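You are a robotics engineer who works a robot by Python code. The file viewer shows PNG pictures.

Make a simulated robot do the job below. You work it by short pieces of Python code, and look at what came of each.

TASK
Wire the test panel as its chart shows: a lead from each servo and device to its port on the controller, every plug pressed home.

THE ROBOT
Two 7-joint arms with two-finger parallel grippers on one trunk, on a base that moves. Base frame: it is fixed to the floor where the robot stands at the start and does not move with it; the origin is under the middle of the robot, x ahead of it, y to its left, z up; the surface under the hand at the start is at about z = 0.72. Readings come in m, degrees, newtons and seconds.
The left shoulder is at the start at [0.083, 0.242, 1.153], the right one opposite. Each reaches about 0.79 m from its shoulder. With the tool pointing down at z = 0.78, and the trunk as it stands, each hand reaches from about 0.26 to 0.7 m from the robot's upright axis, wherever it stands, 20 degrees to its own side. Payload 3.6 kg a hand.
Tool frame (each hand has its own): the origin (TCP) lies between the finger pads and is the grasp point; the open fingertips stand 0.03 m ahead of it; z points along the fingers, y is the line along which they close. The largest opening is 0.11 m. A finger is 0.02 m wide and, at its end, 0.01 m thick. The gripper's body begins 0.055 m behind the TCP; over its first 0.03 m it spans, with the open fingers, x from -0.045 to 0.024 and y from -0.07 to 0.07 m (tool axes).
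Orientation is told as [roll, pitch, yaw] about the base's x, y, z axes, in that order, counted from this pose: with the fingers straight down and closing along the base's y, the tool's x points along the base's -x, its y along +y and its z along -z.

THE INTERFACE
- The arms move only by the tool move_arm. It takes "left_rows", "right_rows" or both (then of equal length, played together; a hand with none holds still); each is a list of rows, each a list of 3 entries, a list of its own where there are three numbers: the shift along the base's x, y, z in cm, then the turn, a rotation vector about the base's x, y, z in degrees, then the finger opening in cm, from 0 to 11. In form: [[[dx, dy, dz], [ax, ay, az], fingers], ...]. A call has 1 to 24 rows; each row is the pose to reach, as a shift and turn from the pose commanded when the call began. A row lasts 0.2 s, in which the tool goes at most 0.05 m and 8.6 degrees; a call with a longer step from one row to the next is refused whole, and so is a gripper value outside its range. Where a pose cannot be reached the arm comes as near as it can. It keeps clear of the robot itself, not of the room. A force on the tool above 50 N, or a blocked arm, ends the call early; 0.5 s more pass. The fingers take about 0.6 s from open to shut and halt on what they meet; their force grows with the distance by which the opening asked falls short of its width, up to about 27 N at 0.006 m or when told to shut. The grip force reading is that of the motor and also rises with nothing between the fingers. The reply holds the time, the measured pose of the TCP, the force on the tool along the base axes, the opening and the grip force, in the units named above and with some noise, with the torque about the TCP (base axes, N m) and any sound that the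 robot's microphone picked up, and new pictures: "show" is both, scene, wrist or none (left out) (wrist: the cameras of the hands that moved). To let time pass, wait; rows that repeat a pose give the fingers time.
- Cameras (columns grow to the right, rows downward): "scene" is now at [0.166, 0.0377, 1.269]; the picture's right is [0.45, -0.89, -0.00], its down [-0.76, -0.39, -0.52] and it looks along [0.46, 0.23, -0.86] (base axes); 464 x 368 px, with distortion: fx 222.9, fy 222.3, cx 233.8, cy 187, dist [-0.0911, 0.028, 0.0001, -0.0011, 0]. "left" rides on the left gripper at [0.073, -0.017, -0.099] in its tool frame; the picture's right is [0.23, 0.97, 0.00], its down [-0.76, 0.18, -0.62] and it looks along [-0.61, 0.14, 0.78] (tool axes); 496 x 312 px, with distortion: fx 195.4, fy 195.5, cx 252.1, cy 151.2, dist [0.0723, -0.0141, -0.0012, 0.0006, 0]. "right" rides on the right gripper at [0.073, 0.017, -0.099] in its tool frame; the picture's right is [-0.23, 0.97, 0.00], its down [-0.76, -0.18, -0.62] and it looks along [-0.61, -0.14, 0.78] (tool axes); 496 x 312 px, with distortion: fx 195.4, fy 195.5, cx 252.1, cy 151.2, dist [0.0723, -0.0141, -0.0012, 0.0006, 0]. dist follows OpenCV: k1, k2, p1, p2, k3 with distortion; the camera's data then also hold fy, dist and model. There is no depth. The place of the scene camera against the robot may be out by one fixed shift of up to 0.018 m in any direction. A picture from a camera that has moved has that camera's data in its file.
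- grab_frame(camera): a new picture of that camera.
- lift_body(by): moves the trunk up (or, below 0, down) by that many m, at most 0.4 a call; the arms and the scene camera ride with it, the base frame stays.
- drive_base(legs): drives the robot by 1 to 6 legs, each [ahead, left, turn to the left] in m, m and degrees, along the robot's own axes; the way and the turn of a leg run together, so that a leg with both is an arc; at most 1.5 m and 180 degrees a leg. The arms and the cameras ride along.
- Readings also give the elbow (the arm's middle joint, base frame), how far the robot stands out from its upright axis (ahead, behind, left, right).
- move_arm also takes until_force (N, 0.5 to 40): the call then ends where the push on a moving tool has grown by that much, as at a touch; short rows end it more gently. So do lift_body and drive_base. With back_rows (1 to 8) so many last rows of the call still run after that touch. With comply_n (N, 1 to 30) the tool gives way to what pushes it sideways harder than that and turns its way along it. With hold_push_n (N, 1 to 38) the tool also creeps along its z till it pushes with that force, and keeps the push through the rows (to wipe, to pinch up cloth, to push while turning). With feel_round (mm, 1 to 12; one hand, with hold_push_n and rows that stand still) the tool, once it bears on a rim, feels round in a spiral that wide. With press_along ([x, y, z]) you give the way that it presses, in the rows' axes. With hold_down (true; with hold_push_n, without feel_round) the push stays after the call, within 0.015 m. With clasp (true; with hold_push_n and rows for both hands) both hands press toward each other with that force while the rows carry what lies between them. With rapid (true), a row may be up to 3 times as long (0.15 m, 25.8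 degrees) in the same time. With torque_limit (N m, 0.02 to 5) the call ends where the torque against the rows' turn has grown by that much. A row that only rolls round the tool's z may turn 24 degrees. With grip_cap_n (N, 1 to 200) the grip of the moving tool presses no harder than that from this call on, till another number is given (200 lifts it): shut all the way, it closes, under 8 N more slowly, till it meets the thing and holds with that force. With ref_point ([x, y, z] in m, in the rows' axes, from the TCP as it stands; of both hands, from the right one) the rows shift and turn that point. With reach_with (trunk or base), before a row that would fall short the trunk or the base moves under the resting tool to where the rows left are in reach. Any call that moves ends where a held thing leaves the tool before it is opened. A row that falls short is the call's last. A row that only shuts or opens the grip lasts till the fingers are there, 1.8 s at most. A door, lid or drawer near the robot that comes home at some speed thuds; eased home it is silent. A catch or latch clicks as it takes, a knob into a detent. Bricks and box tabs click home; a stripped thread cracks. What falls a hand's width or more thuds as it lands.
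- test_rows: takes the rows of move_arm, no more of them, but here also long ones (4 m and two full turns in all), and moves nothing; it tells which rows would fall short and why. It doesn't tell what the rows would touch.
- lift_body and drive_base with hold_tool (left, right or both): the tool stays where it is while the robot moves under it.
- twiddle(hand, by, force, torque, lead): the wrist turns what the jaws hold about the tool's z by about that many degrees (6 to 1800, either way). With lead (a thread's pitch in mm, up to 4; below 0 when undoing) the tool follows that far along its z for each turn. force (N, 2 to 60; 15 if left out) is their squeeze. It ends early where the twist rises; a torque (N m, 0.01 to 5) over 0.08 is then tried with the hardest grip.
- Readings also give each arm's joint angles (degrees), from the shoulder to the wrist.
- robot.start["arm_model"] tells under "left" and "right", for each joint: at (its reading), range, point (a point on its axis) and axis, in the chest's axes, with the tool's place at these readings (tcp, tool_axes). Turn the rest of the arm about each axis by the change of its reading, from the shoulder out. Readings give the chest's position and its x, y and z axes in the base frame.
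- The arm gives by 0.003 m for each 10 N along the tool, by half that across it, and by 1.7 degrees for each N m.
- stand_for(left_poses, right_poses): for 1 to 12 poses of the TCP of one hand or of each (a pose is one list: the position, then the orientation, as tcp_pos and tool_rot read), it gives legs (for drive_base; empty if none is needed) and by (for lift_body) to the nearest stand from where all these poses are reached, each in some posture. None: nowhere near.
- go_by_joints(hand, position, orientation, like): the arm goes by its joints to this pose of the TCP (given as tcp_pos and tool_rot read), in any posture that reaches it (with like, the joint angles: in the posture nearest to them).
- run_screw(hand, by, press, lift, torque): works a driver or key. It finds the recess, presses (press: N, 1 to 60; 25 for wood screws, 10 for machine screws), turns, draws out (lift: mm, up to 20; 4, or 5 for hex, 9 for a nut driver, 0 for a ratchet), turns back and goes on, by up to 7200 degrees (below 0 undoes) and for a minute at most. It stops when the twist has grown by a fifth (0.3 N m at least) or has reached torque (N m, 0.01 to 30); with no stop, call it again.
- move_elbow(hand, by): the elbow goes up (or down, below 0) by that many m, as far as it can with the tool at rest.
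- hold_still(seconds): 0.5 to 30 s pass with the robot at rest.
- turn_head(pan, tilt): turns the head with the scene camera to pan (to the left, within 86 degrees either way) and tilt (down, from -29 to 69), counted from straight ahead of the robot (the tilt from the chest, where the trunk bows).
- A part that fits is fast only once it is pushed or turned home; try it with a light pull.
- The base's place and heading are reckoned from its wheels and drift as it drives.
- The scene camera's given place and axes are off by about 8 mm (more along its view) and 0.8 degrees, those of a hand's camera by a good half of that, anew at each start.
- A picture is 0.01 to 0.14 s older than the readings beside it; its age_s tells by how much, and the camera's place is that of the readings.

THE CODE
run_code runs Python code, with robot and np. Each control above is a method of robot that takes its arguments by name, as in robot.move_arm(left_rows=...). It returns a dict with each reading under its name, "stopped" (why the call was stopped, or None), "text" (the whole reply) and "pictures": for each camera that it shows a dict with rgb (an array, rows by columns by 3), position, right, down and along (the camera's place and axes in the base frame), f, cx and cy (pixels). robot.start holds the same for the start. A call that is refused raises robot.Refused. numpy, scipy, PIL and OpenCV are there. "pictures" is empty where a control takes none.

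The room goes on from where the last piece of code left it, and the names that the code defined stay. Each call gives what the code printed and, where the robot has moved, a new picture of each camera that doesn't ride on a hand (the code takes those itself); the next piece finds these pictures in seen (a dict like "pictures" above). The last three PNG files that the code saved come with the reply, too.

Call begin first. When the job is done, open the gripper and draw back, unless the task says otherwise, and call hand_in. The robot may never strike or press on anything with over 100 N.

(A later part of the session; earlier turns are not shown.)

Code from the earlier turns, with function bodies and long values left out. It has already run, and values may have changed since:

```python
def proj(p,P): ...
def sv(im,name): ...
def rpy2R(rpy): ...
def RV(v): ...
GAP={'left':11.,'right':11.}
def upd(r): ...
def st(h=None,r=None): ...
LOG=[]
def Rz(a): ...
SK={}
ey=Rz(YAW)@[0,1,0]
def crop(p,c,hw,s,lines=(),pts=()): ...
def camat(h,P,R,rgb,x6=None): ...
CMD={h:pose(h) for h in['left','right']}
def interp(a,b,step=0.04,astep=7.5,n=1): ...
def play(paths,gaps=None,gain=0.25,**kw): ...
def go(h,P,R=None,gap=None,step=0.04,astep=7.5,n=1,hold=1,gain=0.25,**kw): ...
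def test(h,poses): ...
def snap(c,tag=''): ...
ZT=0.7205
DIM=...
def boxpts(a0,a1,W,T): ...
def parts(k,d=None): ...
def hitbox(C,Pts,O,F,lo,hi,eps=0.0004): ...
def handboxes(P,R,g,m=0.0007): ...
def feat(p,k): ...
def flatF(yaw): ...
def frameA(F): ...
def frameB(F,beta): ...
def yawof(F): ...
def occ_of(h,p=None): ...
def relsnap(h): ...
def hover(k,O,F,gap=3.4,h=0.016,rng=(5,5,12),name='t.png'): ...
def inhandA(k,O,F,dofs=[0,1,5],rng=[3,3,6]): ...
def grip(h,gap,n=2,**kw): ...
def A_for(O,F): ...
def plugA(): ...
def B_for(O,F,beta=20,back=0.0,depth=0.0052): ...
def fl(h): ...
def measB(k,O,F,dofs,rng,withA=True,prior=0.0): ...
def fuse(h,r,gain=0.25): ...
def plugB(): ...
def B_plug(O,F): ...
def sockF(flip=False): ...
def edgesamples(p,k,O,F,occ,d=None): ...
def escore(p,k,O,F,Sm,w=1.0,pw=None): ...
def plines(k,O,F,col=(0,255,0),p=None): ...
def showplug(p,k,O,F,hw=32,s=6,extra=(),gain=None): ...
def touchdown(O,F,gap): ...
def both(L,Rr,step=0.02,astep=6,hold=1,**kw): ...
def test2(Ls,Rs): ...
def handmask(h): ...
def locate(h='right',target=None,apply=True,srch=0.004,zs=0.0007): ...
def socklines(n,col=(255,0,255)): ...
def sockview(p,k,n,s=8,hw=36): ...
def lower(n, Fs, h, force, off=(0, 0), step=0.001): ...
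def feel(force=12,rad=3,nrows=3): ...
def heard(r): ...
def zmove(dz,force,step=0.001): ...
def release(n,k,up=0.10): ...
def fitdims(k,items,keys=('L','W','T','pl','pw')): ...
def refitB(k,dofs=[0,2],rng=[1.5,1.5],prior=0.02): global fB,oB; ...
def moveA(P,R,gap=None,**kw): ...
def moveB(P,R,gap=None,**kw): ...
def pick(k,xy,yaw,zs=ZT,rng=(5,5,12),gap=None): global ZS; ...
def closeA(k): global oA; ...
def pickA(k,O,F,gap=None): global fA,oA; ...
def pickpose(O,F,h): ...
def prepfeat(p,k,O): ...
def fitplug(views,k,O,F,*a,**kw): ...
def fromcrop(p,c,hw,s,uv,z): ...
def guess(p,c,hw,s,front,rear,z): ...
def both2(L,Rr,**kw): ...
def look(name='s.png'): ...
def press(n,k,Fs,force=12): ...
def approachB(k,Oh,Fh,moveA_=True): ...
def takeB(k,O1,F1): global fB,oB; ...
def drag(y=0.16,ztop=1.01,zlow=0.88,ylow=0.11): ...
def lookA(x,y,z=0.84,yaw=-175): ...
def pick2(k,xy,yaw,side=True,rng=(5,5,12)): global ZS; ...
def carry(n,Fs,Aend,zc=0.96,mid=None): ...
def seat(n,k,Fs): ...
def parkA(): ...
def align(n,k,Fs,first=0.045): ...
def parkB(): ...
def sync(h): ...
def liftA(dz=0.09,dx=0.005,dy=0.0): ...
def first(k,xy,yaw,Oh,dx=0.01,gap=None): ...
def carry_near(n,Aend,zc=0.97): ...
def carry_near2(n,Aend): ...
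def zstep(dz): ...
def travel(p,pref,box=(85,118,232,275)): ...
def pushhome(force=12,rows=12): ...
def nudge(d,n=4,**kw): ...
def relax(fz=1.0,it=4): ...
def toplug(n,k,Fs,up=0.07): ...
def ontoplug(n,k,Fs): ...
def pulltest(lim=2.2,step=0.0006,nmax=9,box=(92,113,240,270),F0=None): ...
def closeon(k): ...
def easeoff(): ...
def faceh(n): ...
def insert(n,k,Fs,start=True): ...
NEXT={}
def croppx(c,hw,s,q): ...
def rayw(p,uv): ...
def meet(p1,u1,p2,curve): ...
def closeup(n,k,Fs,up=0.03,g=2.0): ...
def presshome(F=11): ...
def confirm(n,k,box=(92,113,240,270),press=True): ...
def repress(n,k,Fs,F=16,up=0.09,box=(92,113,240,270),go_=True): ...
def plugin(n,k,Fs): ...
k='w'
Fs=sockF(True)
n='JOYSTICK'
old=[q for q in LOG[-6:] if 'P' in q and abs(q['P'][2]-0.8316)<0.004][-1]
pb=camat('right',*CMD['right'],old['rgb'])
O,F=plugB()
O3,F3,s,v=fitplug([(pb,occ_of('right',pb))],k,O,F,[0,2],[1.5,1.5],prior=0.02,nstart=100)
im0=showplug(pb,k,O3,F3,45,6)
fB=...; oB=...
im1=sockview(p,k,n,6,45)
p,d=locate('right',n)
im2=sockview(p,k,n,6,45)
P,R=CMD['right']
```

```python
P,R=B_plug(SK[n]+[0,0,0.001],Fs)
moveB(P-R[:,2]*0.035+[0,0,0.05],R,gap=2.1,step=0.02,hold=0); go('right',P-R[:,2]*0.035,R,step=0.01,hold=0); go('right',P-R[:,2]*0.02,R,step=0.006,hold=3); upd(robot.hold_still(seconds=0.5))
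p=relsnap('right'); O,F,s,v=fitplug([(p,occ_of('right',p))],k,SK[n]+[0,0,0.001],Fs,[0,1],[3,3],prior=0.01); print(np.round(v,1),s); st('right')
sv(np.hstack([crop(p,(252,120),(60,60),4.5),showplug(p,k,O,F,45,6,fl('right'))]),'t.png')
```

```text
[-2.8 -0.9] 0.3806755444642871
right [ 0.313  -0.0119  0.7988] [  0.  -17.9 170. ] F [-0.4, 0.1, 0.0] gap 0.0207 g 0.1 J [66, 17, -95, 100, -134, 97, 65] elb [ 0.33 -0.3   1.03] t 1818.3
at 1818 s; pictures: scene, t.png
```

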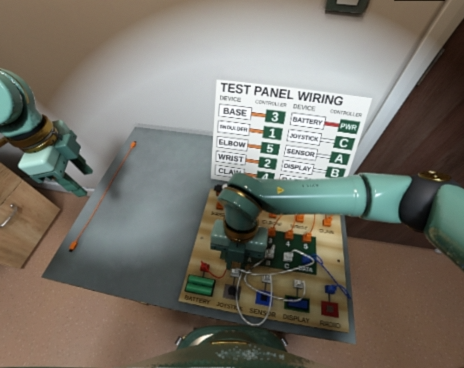

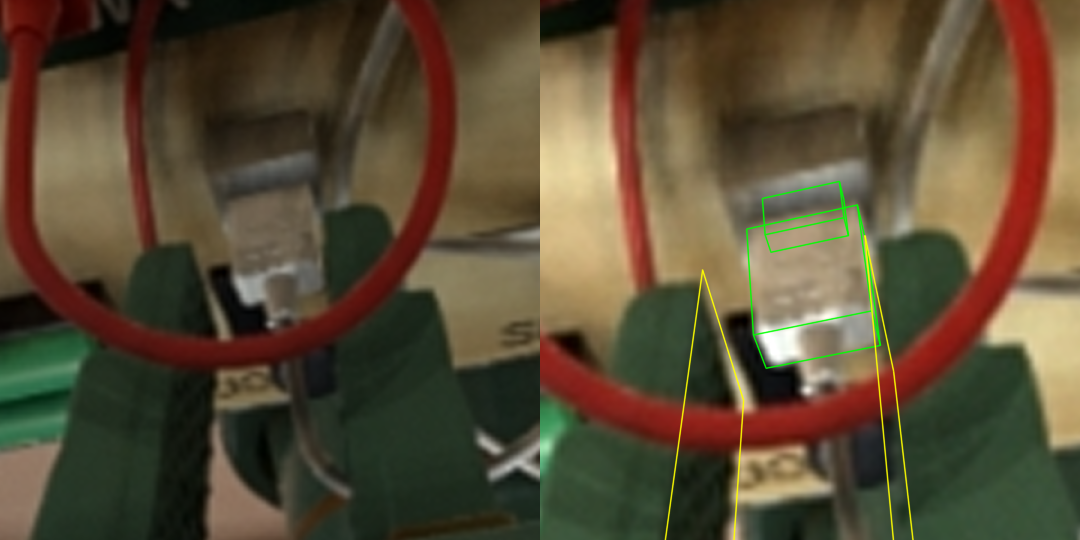

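```python
def unside(it=6,fz=None):
    for i in range(it):
        r=upd(robot.hold_still(seconds=0.5)); f=np.array(r['right_ft_force'])
        if np.abs(f[:2]).max()<1.1: break
        r=upd(robot.move_arm(right_rows=[[[float(f[0]*0.02),float(f[1]*0.02),0],[0,0,0],GAP['right']]]*3))
    print('side',f)
go('right',P-0.0009*ey,R,step=0.004,hold=2,gain=0); r=grip('right',0,3); unside()
pref=snap('right'); presshome(16); p=snap('right'); print('travel',travel(p,pref,(92,113,240,270)))
sv(np.hstack([crop(pref,(254,122),(36,40),7),crop(p,(254,122),(36,40),7)]),'t.png')
```

```text
right [ 0.3065 -0.011   0.7793] [-1.0e-01 -1.8e+01  1.7e+02] F [-1.0, -0.6, 1.1] gap 0.0149 g 27.0 J [64, 16, -96, 99, -135, 95, 65] elb [ 0.32 -0.3   1.02] t 1821.0 
side [-0.9 -0.6  0.7]
0.0 [1.3, -0.4, 1.4]  | 0.0 [1.7, -0.5, 3.8]  | 0.3 [2.1, 1.0, 4.6]  | -0.1 [1.4, 1.8, 6.4]  | -1.7 [-0.4, -0.9, 8.9]  | -1.8 [-0.3, -2.7, 12.7]  | -1.8 [1.5, -2.5, 15.1]  | -1.8 [1.5, -0.6, 15.8]  | -1.9 [-1.2, -0.8, 18.8]  | 
left at [-0.4, 1.9, 3.3]
travel (0.93, np.float32(-0.92), np.float32(0.14))
at 1831 s; pictures: scene, t.png
```

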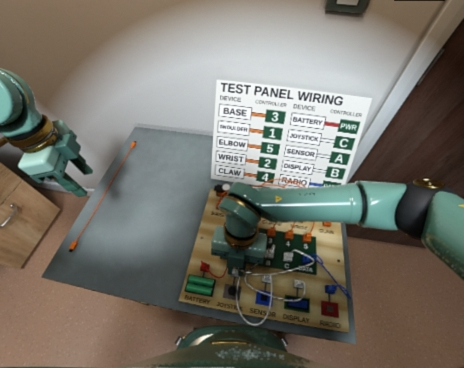

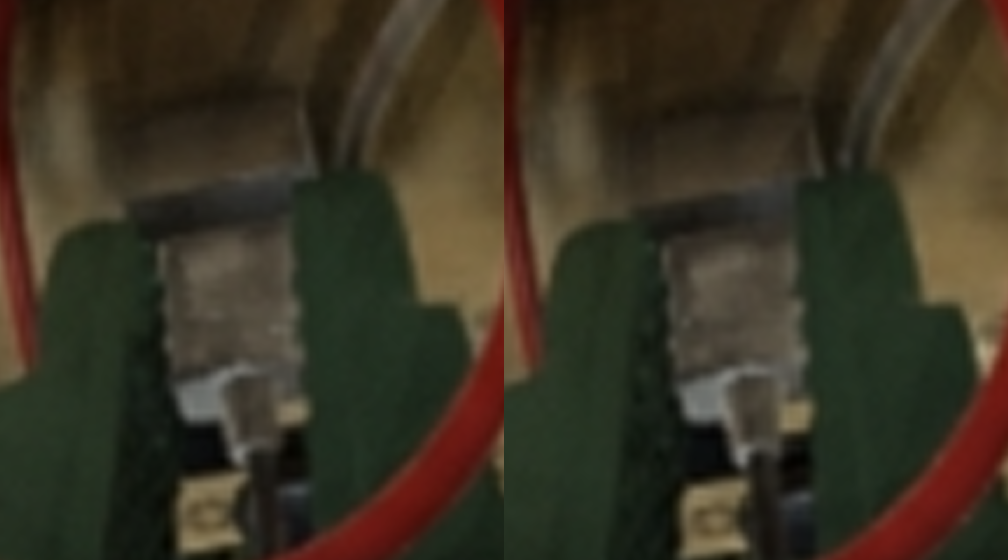

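```python
sync('right'); grip('right',2.05,3); nudge([0,0,0.003]); sync('right'); grip('right',0,3); unside()
pref=snap('right'); presshome(16); p=snap('right'); print('travel',travel(p,pref,(92,113,240,270)))
sv(np.hstack([crop(pref,(254,122),(36,40),7),crop(p,(254,122),(36,40),7)]),'t.png')
sync('right'); grip('right',2.05,3); upd(robot.hold_still(seconds=1.0)); nudge([0,0,0.0007]); sync('right'); grip('right',0,3); unside(); ok,tot=pulltest(lim=2.3)
```

```text
right [ 0.3078 -0.0128  0.7775] [  0.  -17.8 170.1] F [0.2, -0.7, -0.1] gap 0.0211 g 0.2 J [64, 16, -96, 98, -135, 95, 65] elb [ 0.33 -0.3   1.02] t 1831.6 
d [0. 0. 3.] F [0.3, -0.8, -0.4] T [-0.01, -0.03, -0.01] [] 
right [ 0.3082 -0.012   0.7803] [-1.00e-01 -1.78e+01  1.70e+02] F [0.6, 1.6, 1.1] gap 0.0151 g 26.9 J [64, 17, -96, 99, -135, 95, 65] elb [ 0.32 -0.3   1.02] t 1833.5 
side [-0.8  0.1  0.8]
0.0 [-0.7, -1.9, 4.2]  | -0.1 [-2.0, -1.1, 7.4]  | -0.1 [-1.8, -0.4, 5.7]  | -0.3 [0.5, -1.5, 11.4]  | -0.4 [-1.4, -2.7, 14.3]  | -0.4 [0.3, -3.7, 16.4]  | 
left at [-1.4, 1.6, 4.2]
travel (0.97, np.float32(-0.23), np.float32(0.17))
right [ 0.3085 -0.013   0.7789] [  0.  -17.4 170. ] F [-0.8, -0.4, 0.3] gap 0.0208 g 0.0 J [64, 17, -96, 99, -136, 95, 65] elb [ 0.32 -0.3   1.02] t 1844.9 
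d [0.  0.  0.7] F [0.8, 0.5, 0.5] T [-0.01, -0.01, 0.01] [] 
right [ 0.307  -0.0118  0.781 ] [ -0.2 -17.7 170. ] F [-0.1, 1.7, 0.7] gap 0.0145 g 27.2 J [64, 17, -96, 99, -135, 95, 65] elb [ 0.32 -0.3   1.02] t 1847.8 
side [-0.8  1.   0.3]
d [0.  0.  0.6] F [-0.6, 1.9, 0.7] T [0.04, -0.02, -0.03] [] 
   z 0.8 pic (1.0, np.float32(0.0), np.float32(-0.02))
d [0.  0.  0.6] F [-0.4, 1.9, 0.8] T [0.06, 0.02, 0.0] [] 
   z 0.8 pic (0.99, np.float32(0.0), np.float32(-0.02))
d [0.  0.  0.6] F [1.6, 3.2, -4.6] T [0.11, -0.08, 0.01] [] 
   z 0.9 pic (0.99, np.float32(0.12), np.float32(-0.01))
   mean F [1.5, 3.7, -4.4]
HOLDS
at 1852 s; pictures: scene, t.png
```

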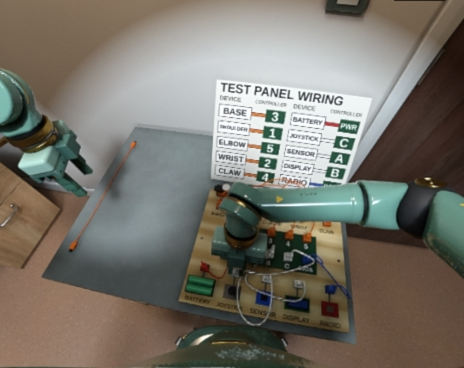

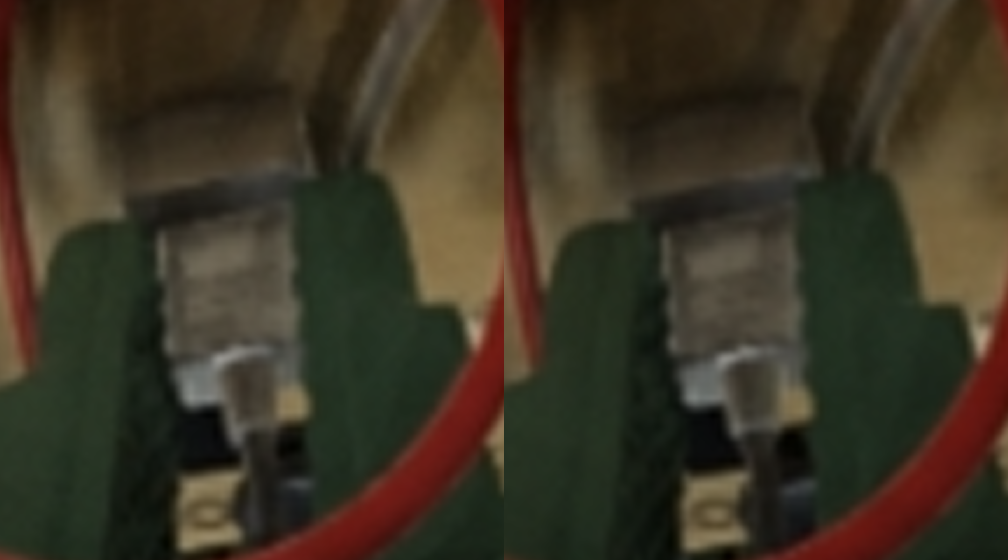

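```python
easeoff(); grip('right',2.3,3); P,R=CMD['right']
go('right',P-R[:,2]*0.012,step=0.006,hold=3,gain=0); grip('right',3.0,2); p=relsnap('right')
c=proj(p,SK[n]+[0,0,0.005])[0]; q=dict(p,rgb=np.clip(np.asarray(p['rgb'])*1.6,0,255))
sv(np.hstack([crop(q,c,30,10),crop(q,c,30,10,plines(k,SK[n],Fs,p=p)+socklines(n))]),'r.png')
P,R=CMD['right']; go('right',P-R[:,2]*0.023,step=0.01,hold=0,gain=0); go('right',P-R[:,2]*0.023+[0,0,0.10],step=0.02,until_force=3)
moveB([0.39,-0.2,0.97],rpy2R([0,10,-110]),gap=3.2); look()
```

```text
d [ 0.   0.  -0.8] F [1.3, 3.0, -2.5] T [0.09, -0.06, 0.01] [] 
d [ 0.   0.  -0.8] F [1.3, 2.1, 0.1] T [0.09, -0.04, -0.03] [] 
d [ 0.   0.  -0.8] F [0.8, 0.4, 3.9] T [-0.03, -0.02, -0.01] [] 
right [ 0.3058 -0.0121  0.7796] [ -0.2 -17.5 170. ] F [0.9, -0.1, -0.4] gap 0.0228 g 0.0 J [64, 17, -96, 99, -136, 95, 65] elb [ 0.33 -0.3   1.02] t 1855.3 
right [ 0.3109 -0.0129  0.7904] [ -0.2 -17.6 169.9] F [-1.1, 0.0, 0.4] gap 0.03 g 0.1 J [66, 17, -95, 100, -135, 96, 65] elb [ 0.33 -0.3   1.03] t 1857.2
at 1866 s; pictures: scene, r.png, s.png
```

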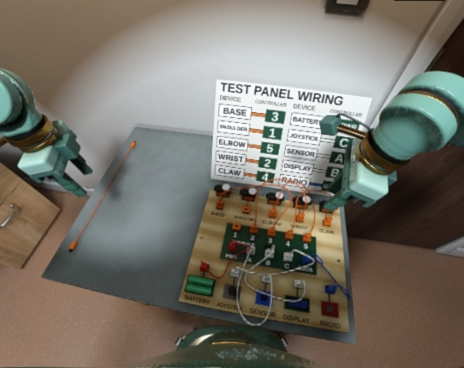

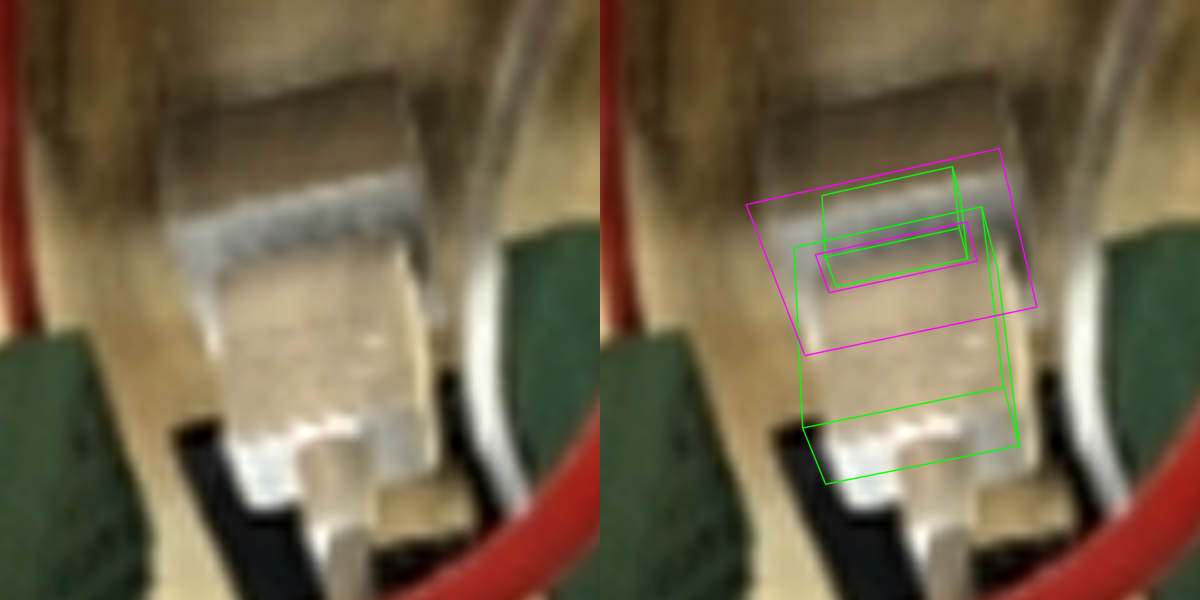

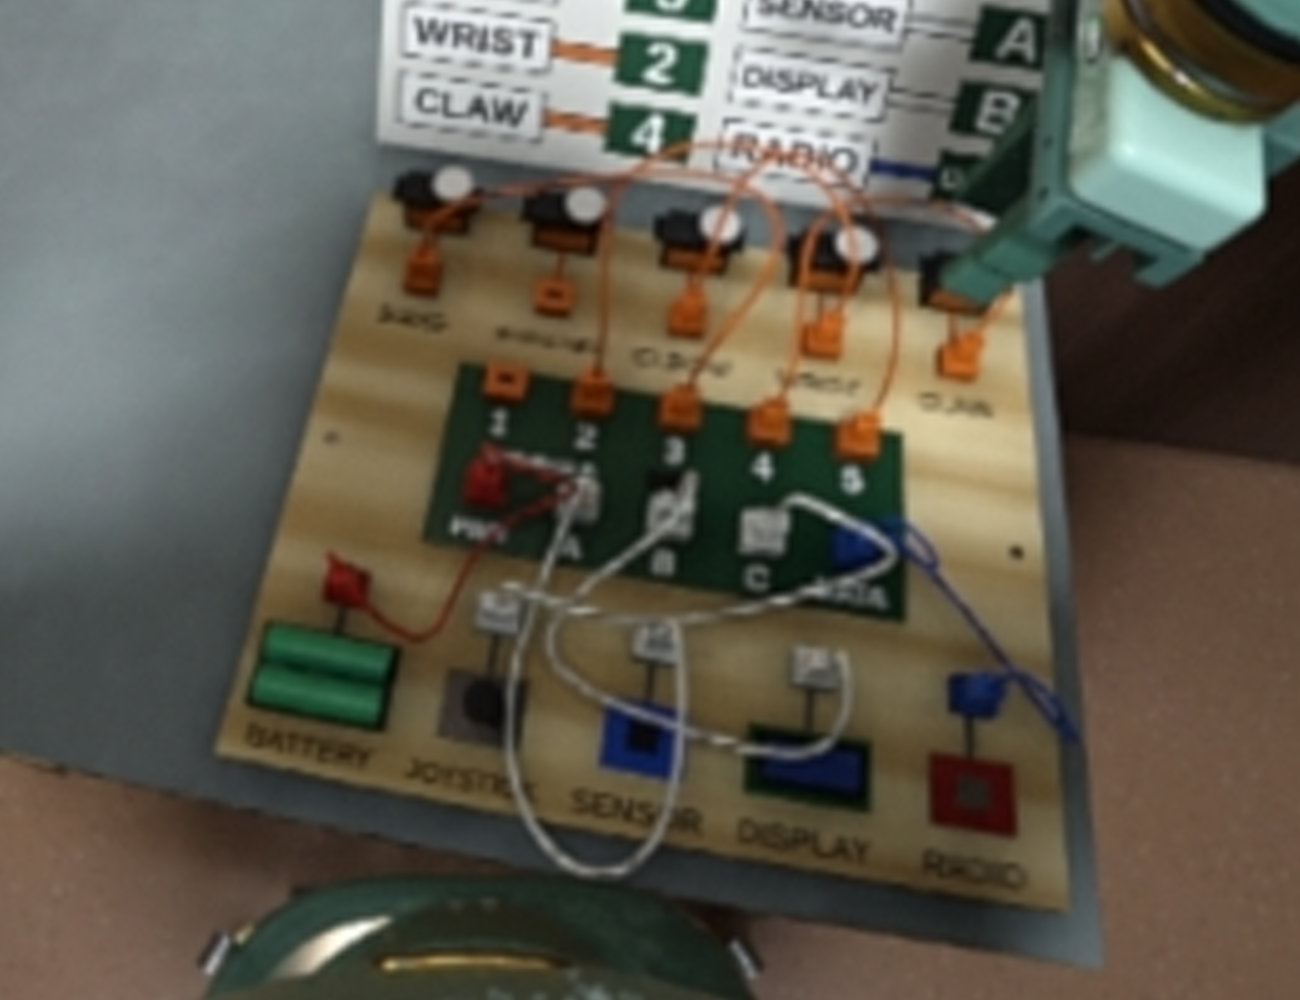

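```python
k='o'; res=first(k,NEXT['o3'][0],172,[0.36,0.21,0.87],dx=0.02)
```

```text
plug [0.356  0.4457 0.724 ] 170.3 score 0.57 shift [-0.8 -0.2 -1.7]
STOPPED stopped in row 8 (left hand): the force on the tool changed by as much as was asked; the commanded pose now lies on the row's line, as far along as the tool got
touch at 0.72 [-0.5, -0.5, 1.0]
score 0.46 shift [-0.1  0.8 -1.7] in tool [-11.9  -0.6  27.5] [-0.   0.  -1.7]
left [0.3437 0.4481 0.7513] [ 0.2  0.2 -9.5] F [-0.4, 0.1, -0.4] gap 0.0073 g 27.1 J [63, 77, -99, 102, 86, -59, 39] elb [0.15 0.54 1.13] t 1875.1 
True
score 0.55 shift [-0.2 -0.4 -0.6  1.8] in tool [ 1.1  0.1 50.1] [-0.1  1.7  0. ]
left [0.3553 0.2243 0.8925] [ -0.1 -12.2 -70. ] F [0.3, 0.5, -0.5] gap 0.0073 g 27.0 J [75, 66, -90, 132, 92, -81, 21] elb [0.21 0.52 1.14] t 1884.5 
right [0.3758 0.1689 0.8958] [  0.1  57.7 -70.2] F [0.5, 0.3, 0.0] gap 0.0322 g 0.1 J [65, 8, -85, 84, -92, 51, -68] elb [ 0.33 -0.26  1.03] t 1884.5
at 1885 s; pictures: scene, r.png, l.png, t.png
```

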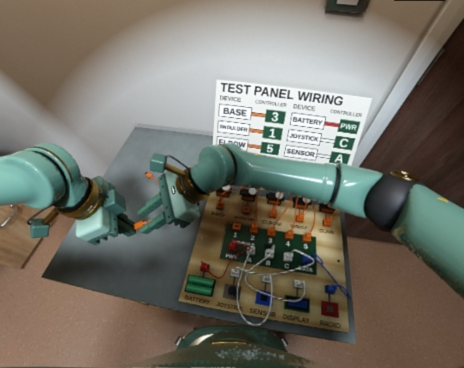

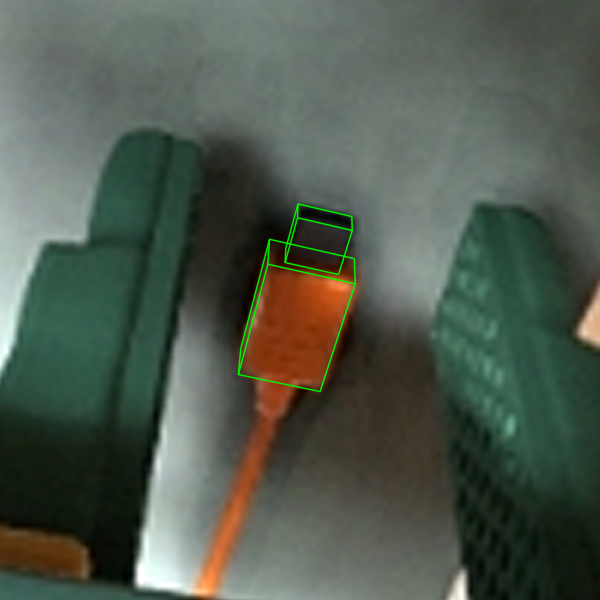

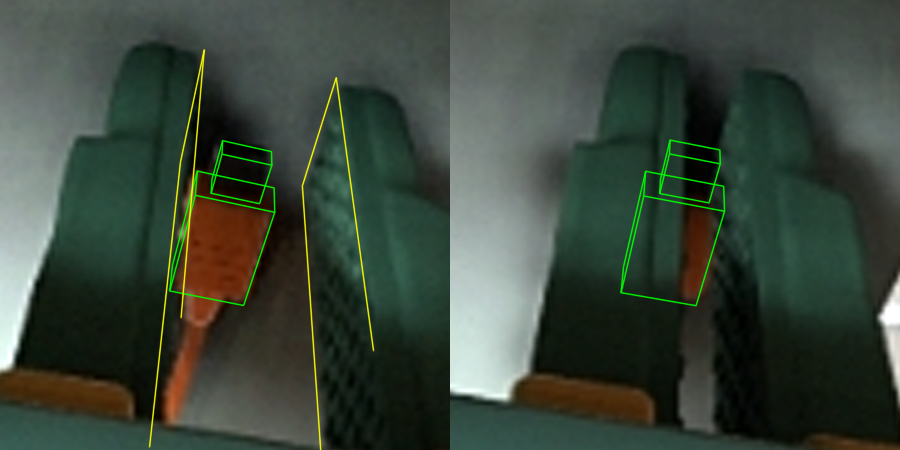

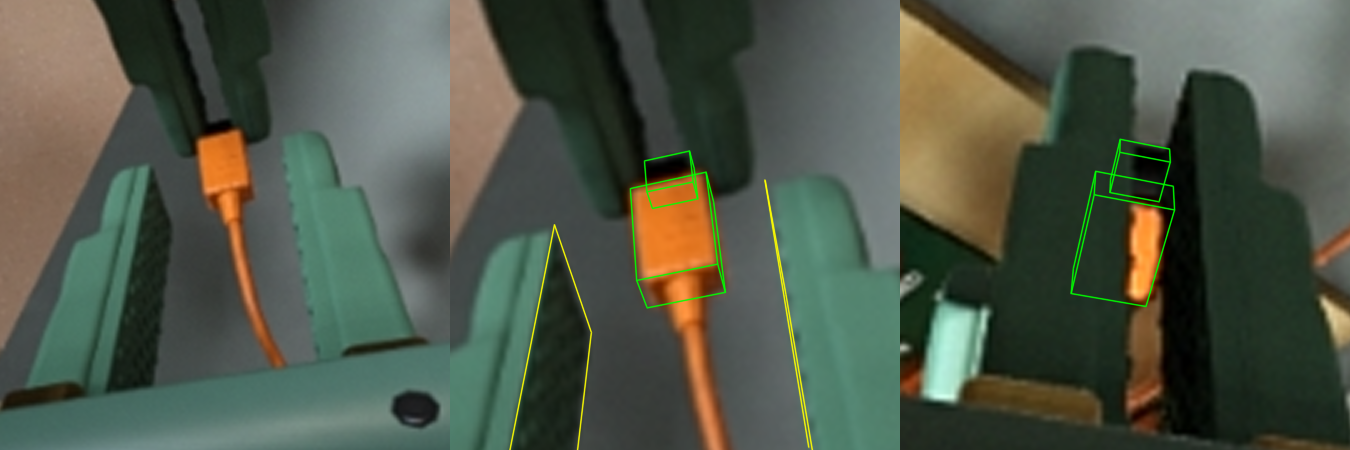

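```python
if takeB(k,*res):
    drag(0.18,1.0,0.88,0.12); p=lookA(0.54,0.21)
```

```text
score 0.55 shift [ 0.3  0.4 -0.4] in tool [ 1.8 -0.4 40. ] [0.  1.8 0. ]
right [0.3715 0.1789 0.8852] [  0.1  58.2 -70. ] F [-1.7, -0.5, 0.5] gap 0.012 g 27.0 J [64, 6, -85, 82, -92, 50, -69] elb [ 0.33 -0.25  1.02] t 1887.5 
left [0.3552 0.2249 0.892 ] [ -0.1 -11.9 -70. ] F [-0.2, -0.6, -0.2] gap 0.0498 g 0.1 J [75, 66, -90, 132, 92, -82, 22] elb [0.21 0.51 1.13] t 1888.5 
in B [ 1.3 -0.  35.8] beta 17.3 score 0.6
left [0.5395 0.2102 0.8388] [   0.2    0.3 -174.9] F [-0.2, -0.3, -0.5] gap 0.0798 g 0.0 J [75, 34, -84, 80, 101, -95, -100] elb [0.32 0.39 1.09] t 1901.3 
right [0.3111 0.1151 0.9145] [  0.2  10.9 -30. ] F [-0.3, 0.3, -1.2] gap 0.0119 g 27.0 J [97, -6, -106, 96, -106, 79, -72] elb [ 0.37 -0.18  1.18] t 1901.3
at 1901 s; pictures: scene, t.png, l.png
```

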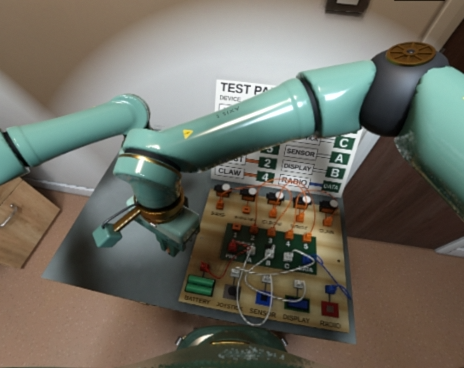

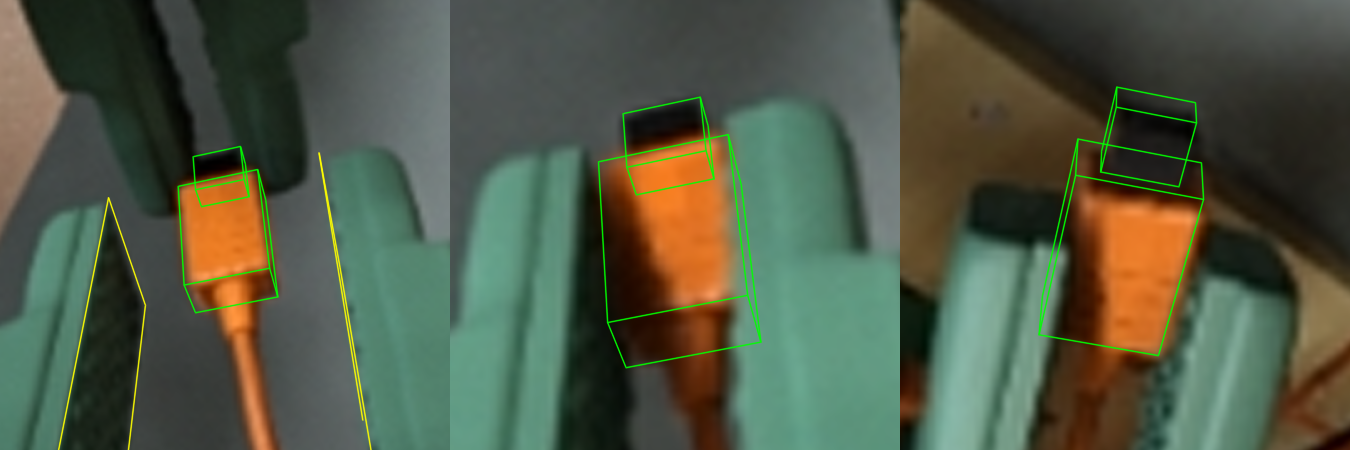

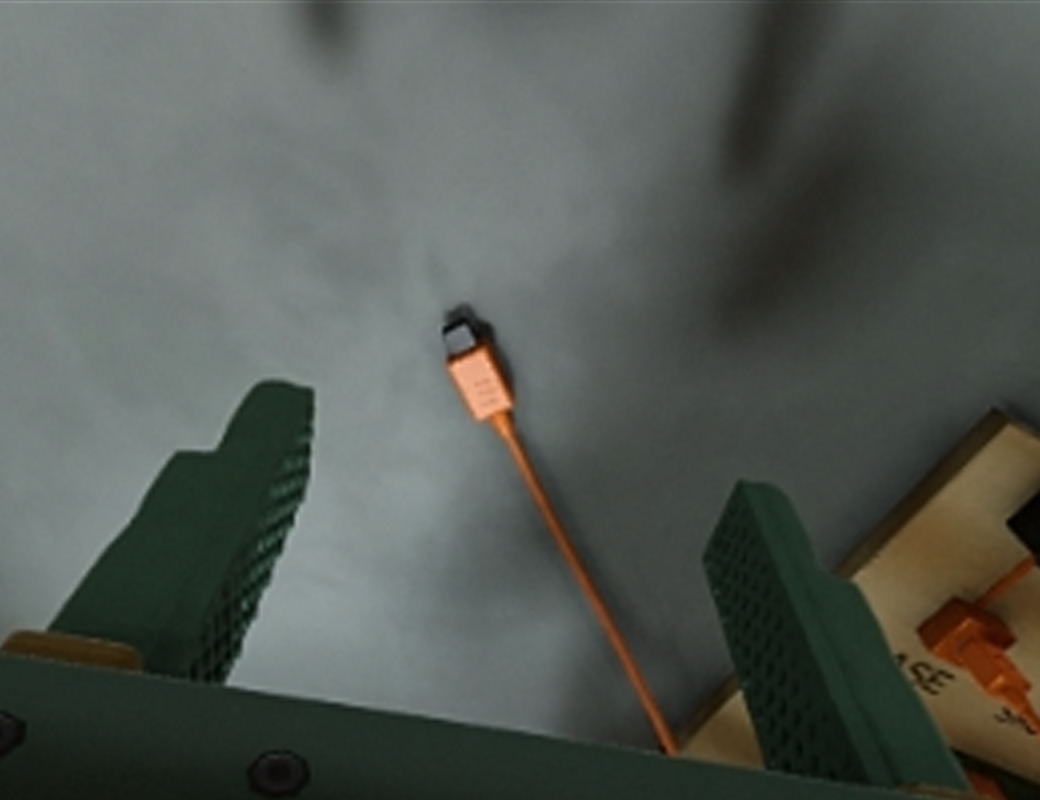

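```python
xy,yaw=guess(p,(252,100),(130,100),4,(467,356),(494,412),ZT+DIM[k]['T'])
ok=pick2(k,xy,yaw); print(ok)
if ok:
    n='SHOULDER'; Fs=sockF(False)
    liftA(0.10)
    both2(A_for(np.array([0.50,0.20,0.95]),Rz(55)@RV([0,5,0])),B_plug(np.array([0.41,0.01,0.95]),Rz(160)@RV([0,72,0])),hold=0)
    both2(A_for(np.array([0.48,0.17,0.92]),Rz(85)@RV([0,15,0])),B_plug(SK[n]+0.008*ey+[0,0,0.16],Fs),hold=0)
    both2(A_for(np.array([0.48,0.16,0.88]),Rz(88)@RV([0,18,0])),B_plug(SK[n]+0.008*ey+[0,0,0.09],Fs)); st()
    p=snap('right'); sv(crop(p,(252,100),(200,100),3.5),'l.png'); look()
```

```text
[0.5277 0.2224 0.7275] 41.3 18.2
plug [0.5285 0.2228 0.724 ] 43.4 score 0.54 shift [ 0.9 -0.5  2.1]
side fit [ 0.8 -0.1 -1.5] 0.66
STOPPED stopped in row 9 (left hand): the force on the tool changed by as much as was asked; the commanded pose now lies on the row's line, as far along as the tool got
touch at 0.7204 [0.9, 0.2, -0.3]
score 0.52 shift [0.1 1.8 3.3] in tool [-11.7  -2.3  27.5] [-0.   0.   3.3]
score 0.54 shift [-1.4 -1.4 -2.8] in tool [-13.2   1.8  27.5] [ 0.  -0.  -2.8]
score 0.54 shift [0.7 0.8 4. ] in tool [-11.1  -1.3  27.5] [-0.  0.  4.]
left [0.5357 0.2305 0.7505] [ 0.000e+00 -1.000e-01 -1.362e+02] F [-0.1, -0.7, 0.0] gap 0.0072 g 27.4 J [68, 31, -88, 68, 94, -81, -73] elb [0.32 0.38 1.06] t 1914.3 
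True
left [0.4798 0.1786 0.9007] [ -0.2 -17.7 -92.2] F [0.8, 0.0, 0.0] gap 0.0071 g 26.7 J [81, 47, -88, 101, 112, -81, -18] elb [0.29 0.45 1.13] t 1922.2 
right [ 0.4687 -0.0311  0.8681] [  0.2 -17.4  -9.7] F [-0.1, -0.5, -0.7] gap 0.0119 g 27.2 J [104, 8, -124, 100, -129, 71, -90] elb [ 0.38 -0.26  1.21] t 1922.2
at 1922 s; pictures: scene, t.png, l.png, s.png
```

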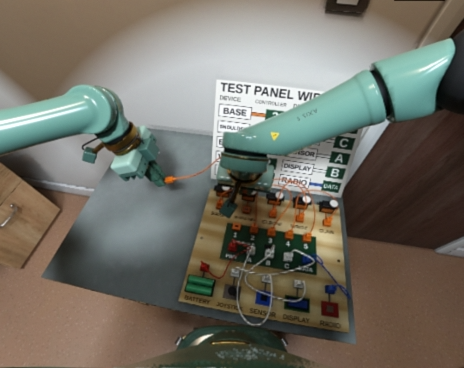

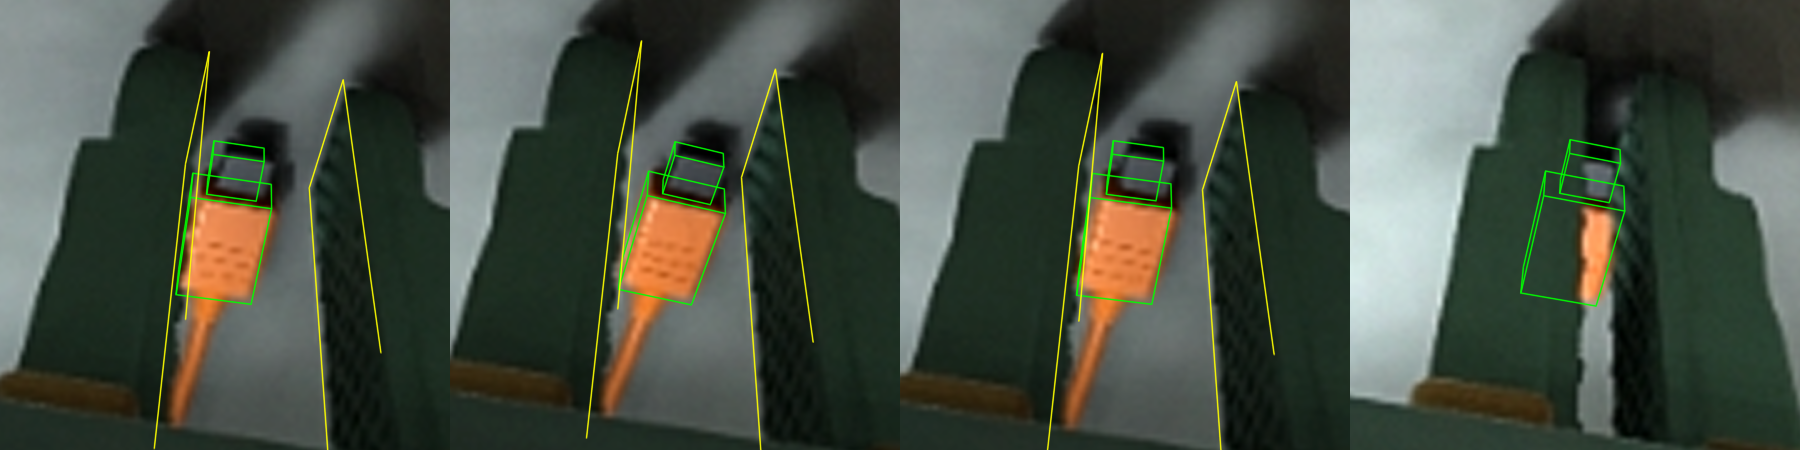

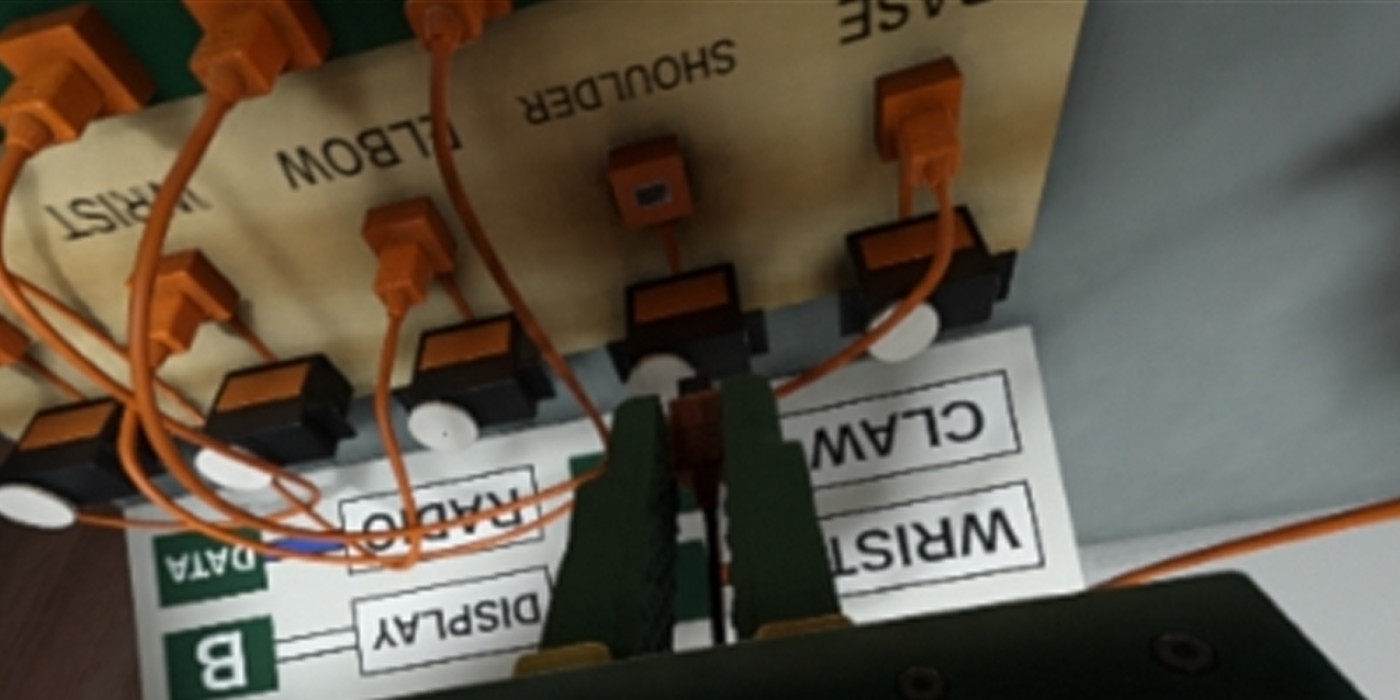

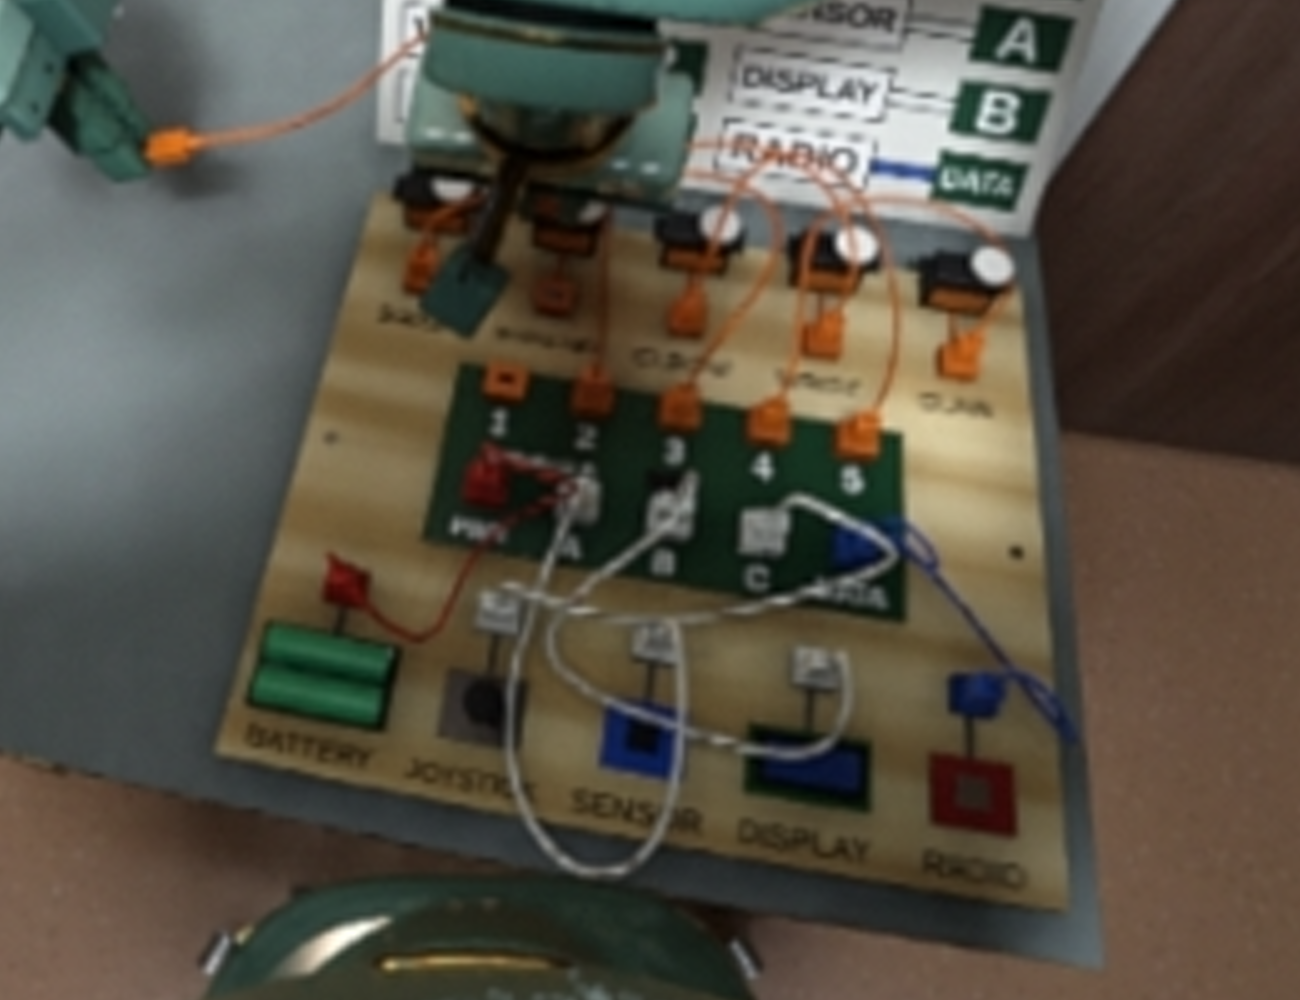

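```python
both2(A_for(np.array([0.48,0.15,0.865]),Rz(88)@RV([0,18,0])),B_plug(SK[n]+0.006*ey+[0,0,0.05],Fs),hold=0)
align(n,k,Fs,first=0.035); print(np.round(oB*1000,1),np.degrees(np.arctan2(fB[0,0],fB[2,0])))
```

```text
refit [ 0.1 -0. ] score 0.52
holes {'SHOULDER': [0.5, 0.8]} corr [-0.6 -0.7 -0. ]
holes {'1': [-0.7, -0.1]} corr [ 0.7 -0.   0. ]
right [ 0.4698 -0.039   0.7916] [  0.1 -17.3 -10.2] F [-0.5, -1.0, -0.6] gap 0.0119 g 26.3 J [94, 6, -128, 92, -135, 66, -86] elb [ 0.38 -0.25  1.16] t 1927.4 
[ 1.3 -0.  35.9] 17.327356508205867
at 1927 s; pictures: scene, t.png
```

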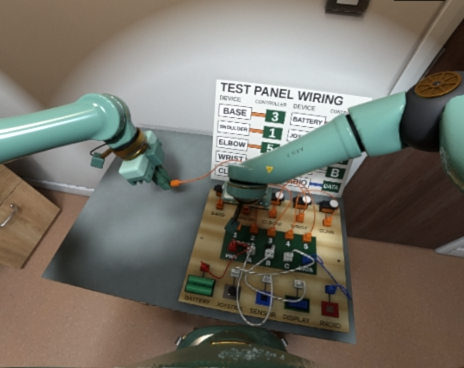

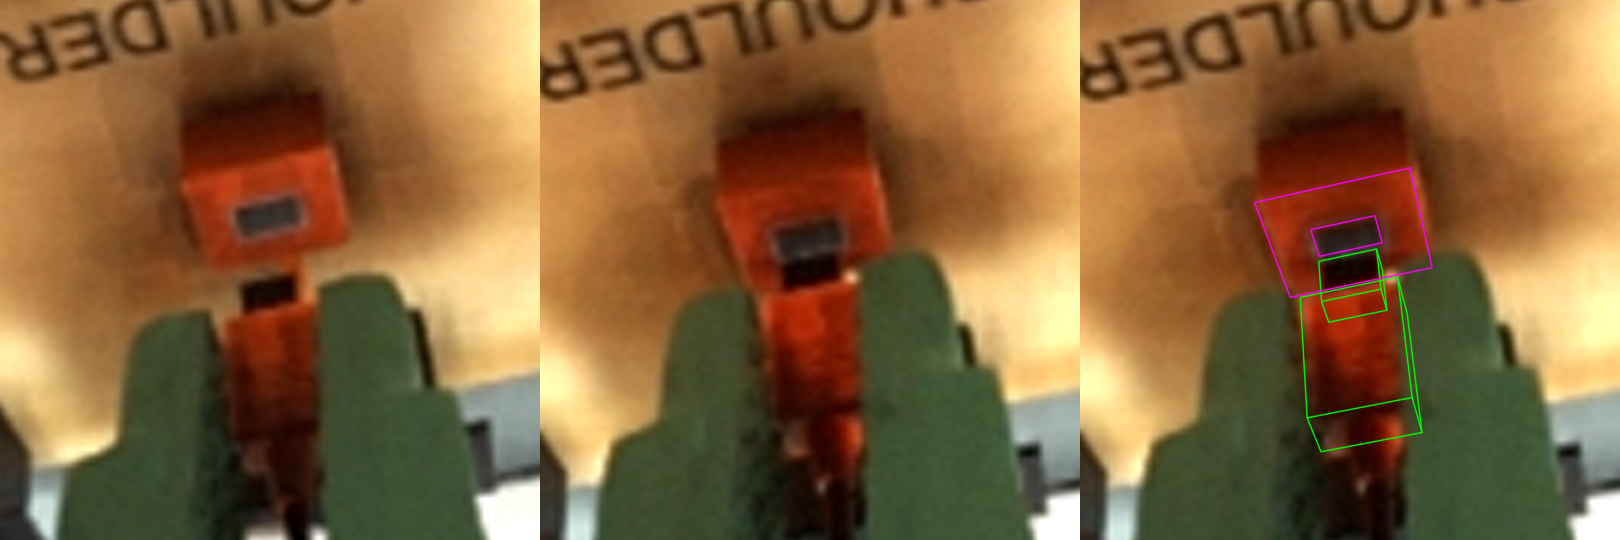

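```python
def plugin(n,k,Fs):
    s=insert(n,k,Fs)
    if not s:
        r=feel(12,2.5); s=any('snap' in l or 'click' in l for l in heard(r)); print('h',round(faceh(n),1))
        p=relsnap('right'); sv(sockview(p,k,n,6,45),'t.png')
    if s and faceh(n)<3.5:
        presshome(11); print('h',round(faceh(n),1))
        grip('right',DIM[k]['W']*100+0.6,3); nudge([0,0,0.002]); sync('right'); grip('right',0,3); unside()
        pref=snap('right'); presshome(15); print('travel',travel(snap('right'),pref,(92,113,240,270)))
        return confirm(n,k,press=False)
    print('NO SNAP'); return False
ok=plugin(n,k,Fs); look()
```

```text
8.9 [-0.2, -0.8, 0.1]  | 9.0 [-1.3, -0.2, 0.5]  | 7.3 [-1.3, 0.1, 1.4]  | 6.8 [-0.3, -0.1, 2.7]  | 6.8 [1.3, -0.8, 4.7]  | 5.5 [0.9, -0.6, 5.2]  | 5.1 [1.0, -0.5, 5.2]  | 3.7 [0.4, 0.1, 5.0]  | 1.8 [0.5, 0.8, 5.2]  | 1.8 [0.5, 0.0, 5.5] ['heard: snap'] | 
snap True h 1.8
-0.5 [-2.9, -0.1, 8.4]  | -1.9 [-1.5, -0.6, 8.5]  | -1.9 [-0.3, -0.7, 11.7]  | 
left at [-0.5, -0.6, 4.3]
h -0.1
right [ 0.4679 -0.0394  0.7796] [  0.1 -17.2 -10.1] F [-0.3, 0.6, -0.3] gap 0.019 g 0.0 J [93, 6, -129, 90, -136, 65, -86] elb [ 0.38 -0.25  1.15] t 1940.2 
d [0. 0. 2.] F [-0.2, -0.4, -0.1] T [-0.01, 0.01, 0.01] [] 
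right [ 0.4685 -0.0383  0.7805] [ -0.3 -17.2 -10.1] F [-1.3, 0.1, 0.7] gap 0.0119 g 26.9 J [93, 6, -129, 90, -135, 65, -86] elb [ 0.38 -0.25  1.15] t 1942.1 
side [-0.4 -0.5  1.8]
0.0 [-0.8, -0.3, 1.7]  | -0.1 [-0.8, -1.4, 6.3]  | -0.2 [-1.2, -0.9, 6.2]  | -0.2 [-1.7, -1.1, 9.1]  | -0.3 [-0.6, -2.1, 11.2]  | -0.5 [-0.1, -1.4, 13.5]  | -0.5 [-0.1, -1.3, 13.1]  | -0.6 [-1.6, -3.4, 18.6]  | 
left at [0.0, 1.5, 3.0]
travel (0.98, np.float32(-0.28), np.float32(-0.05))
right [ 0.4672 -0.04    0.7796] [ -0.2 -17.4 -10. ] F [-0.9, -0.1, -0.3] gap 0.0198 g 0.1 J [93, 6, -129, 90, -136, 65, -86] elb [ 0.38 -0.25  1.15] t 1958.0 
[]
d [0. 0. 1.] F [-0.2, 0.3, 1.0] T [0.01, -0.02, 0.0] [] 
right [ 0.4668 -0.039   0.7809] [  0.  -17.4  -9.9] F [0.7, 2.2, 0.4] gap 0.0119 g 26.8 J [93, 6, -129, 91, -136, 65, -86] elb [ 0.38 -0.25  1.15] t 1959.9 
d [0.  0.  0.6] F [1.1, 2.1, 0.4] T [0.06, -0.01, 0.01] [] 
   z 0.5 pic (0.99, np.float32(0.02), np.float32(-0.0))
d [0.  0.  0.6] F [1.3, 3.6, 0.4] T [0.1, -0.06, 0.05] [] 
   z 0.5 pic (0.99, np.float32(0.03), np.float32(0.01))
d [0.  0.  0.6] F [1.5, 3.1, -3.2] T [0.1, -0.05, 0.04] [] 
   z 0.6 pic (0.99, np.float32(0.07), np.float32(0.04))
   mean F [1.8, 3.9, -3.0]
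HOLDS
d [ 0.   0.  -0.8] F [-1.2, 3.4, -0.7] T [0.1, 0.01, 0.02] [] 
d [ 0.   0.  -0.8] F [-0.2, 2.1, -0.1] T [0.09, 0.01, -0.01] [] 
d [ 0.   0.  -0.8] F [-0.4, 2.6, 2.3] T [0.05, 0.03, 0.0] [] 
right [ 0.4679 -0.0404  0.7802] [  0.  -17.3 -10.1] F [-0.5, -0.1, 0.4] gap 0.0269 g 0.0 J [93, 6, -129, 91, -136, 65, -86] elb [ 0.38 -0.25  1.15] t 1966.7 
holes {'1': [-0.1, 0.1]} corr [ 0.1 -0.2  0. ]
at 1973 s; pictures: scene, t.png, r.png, s.png
```

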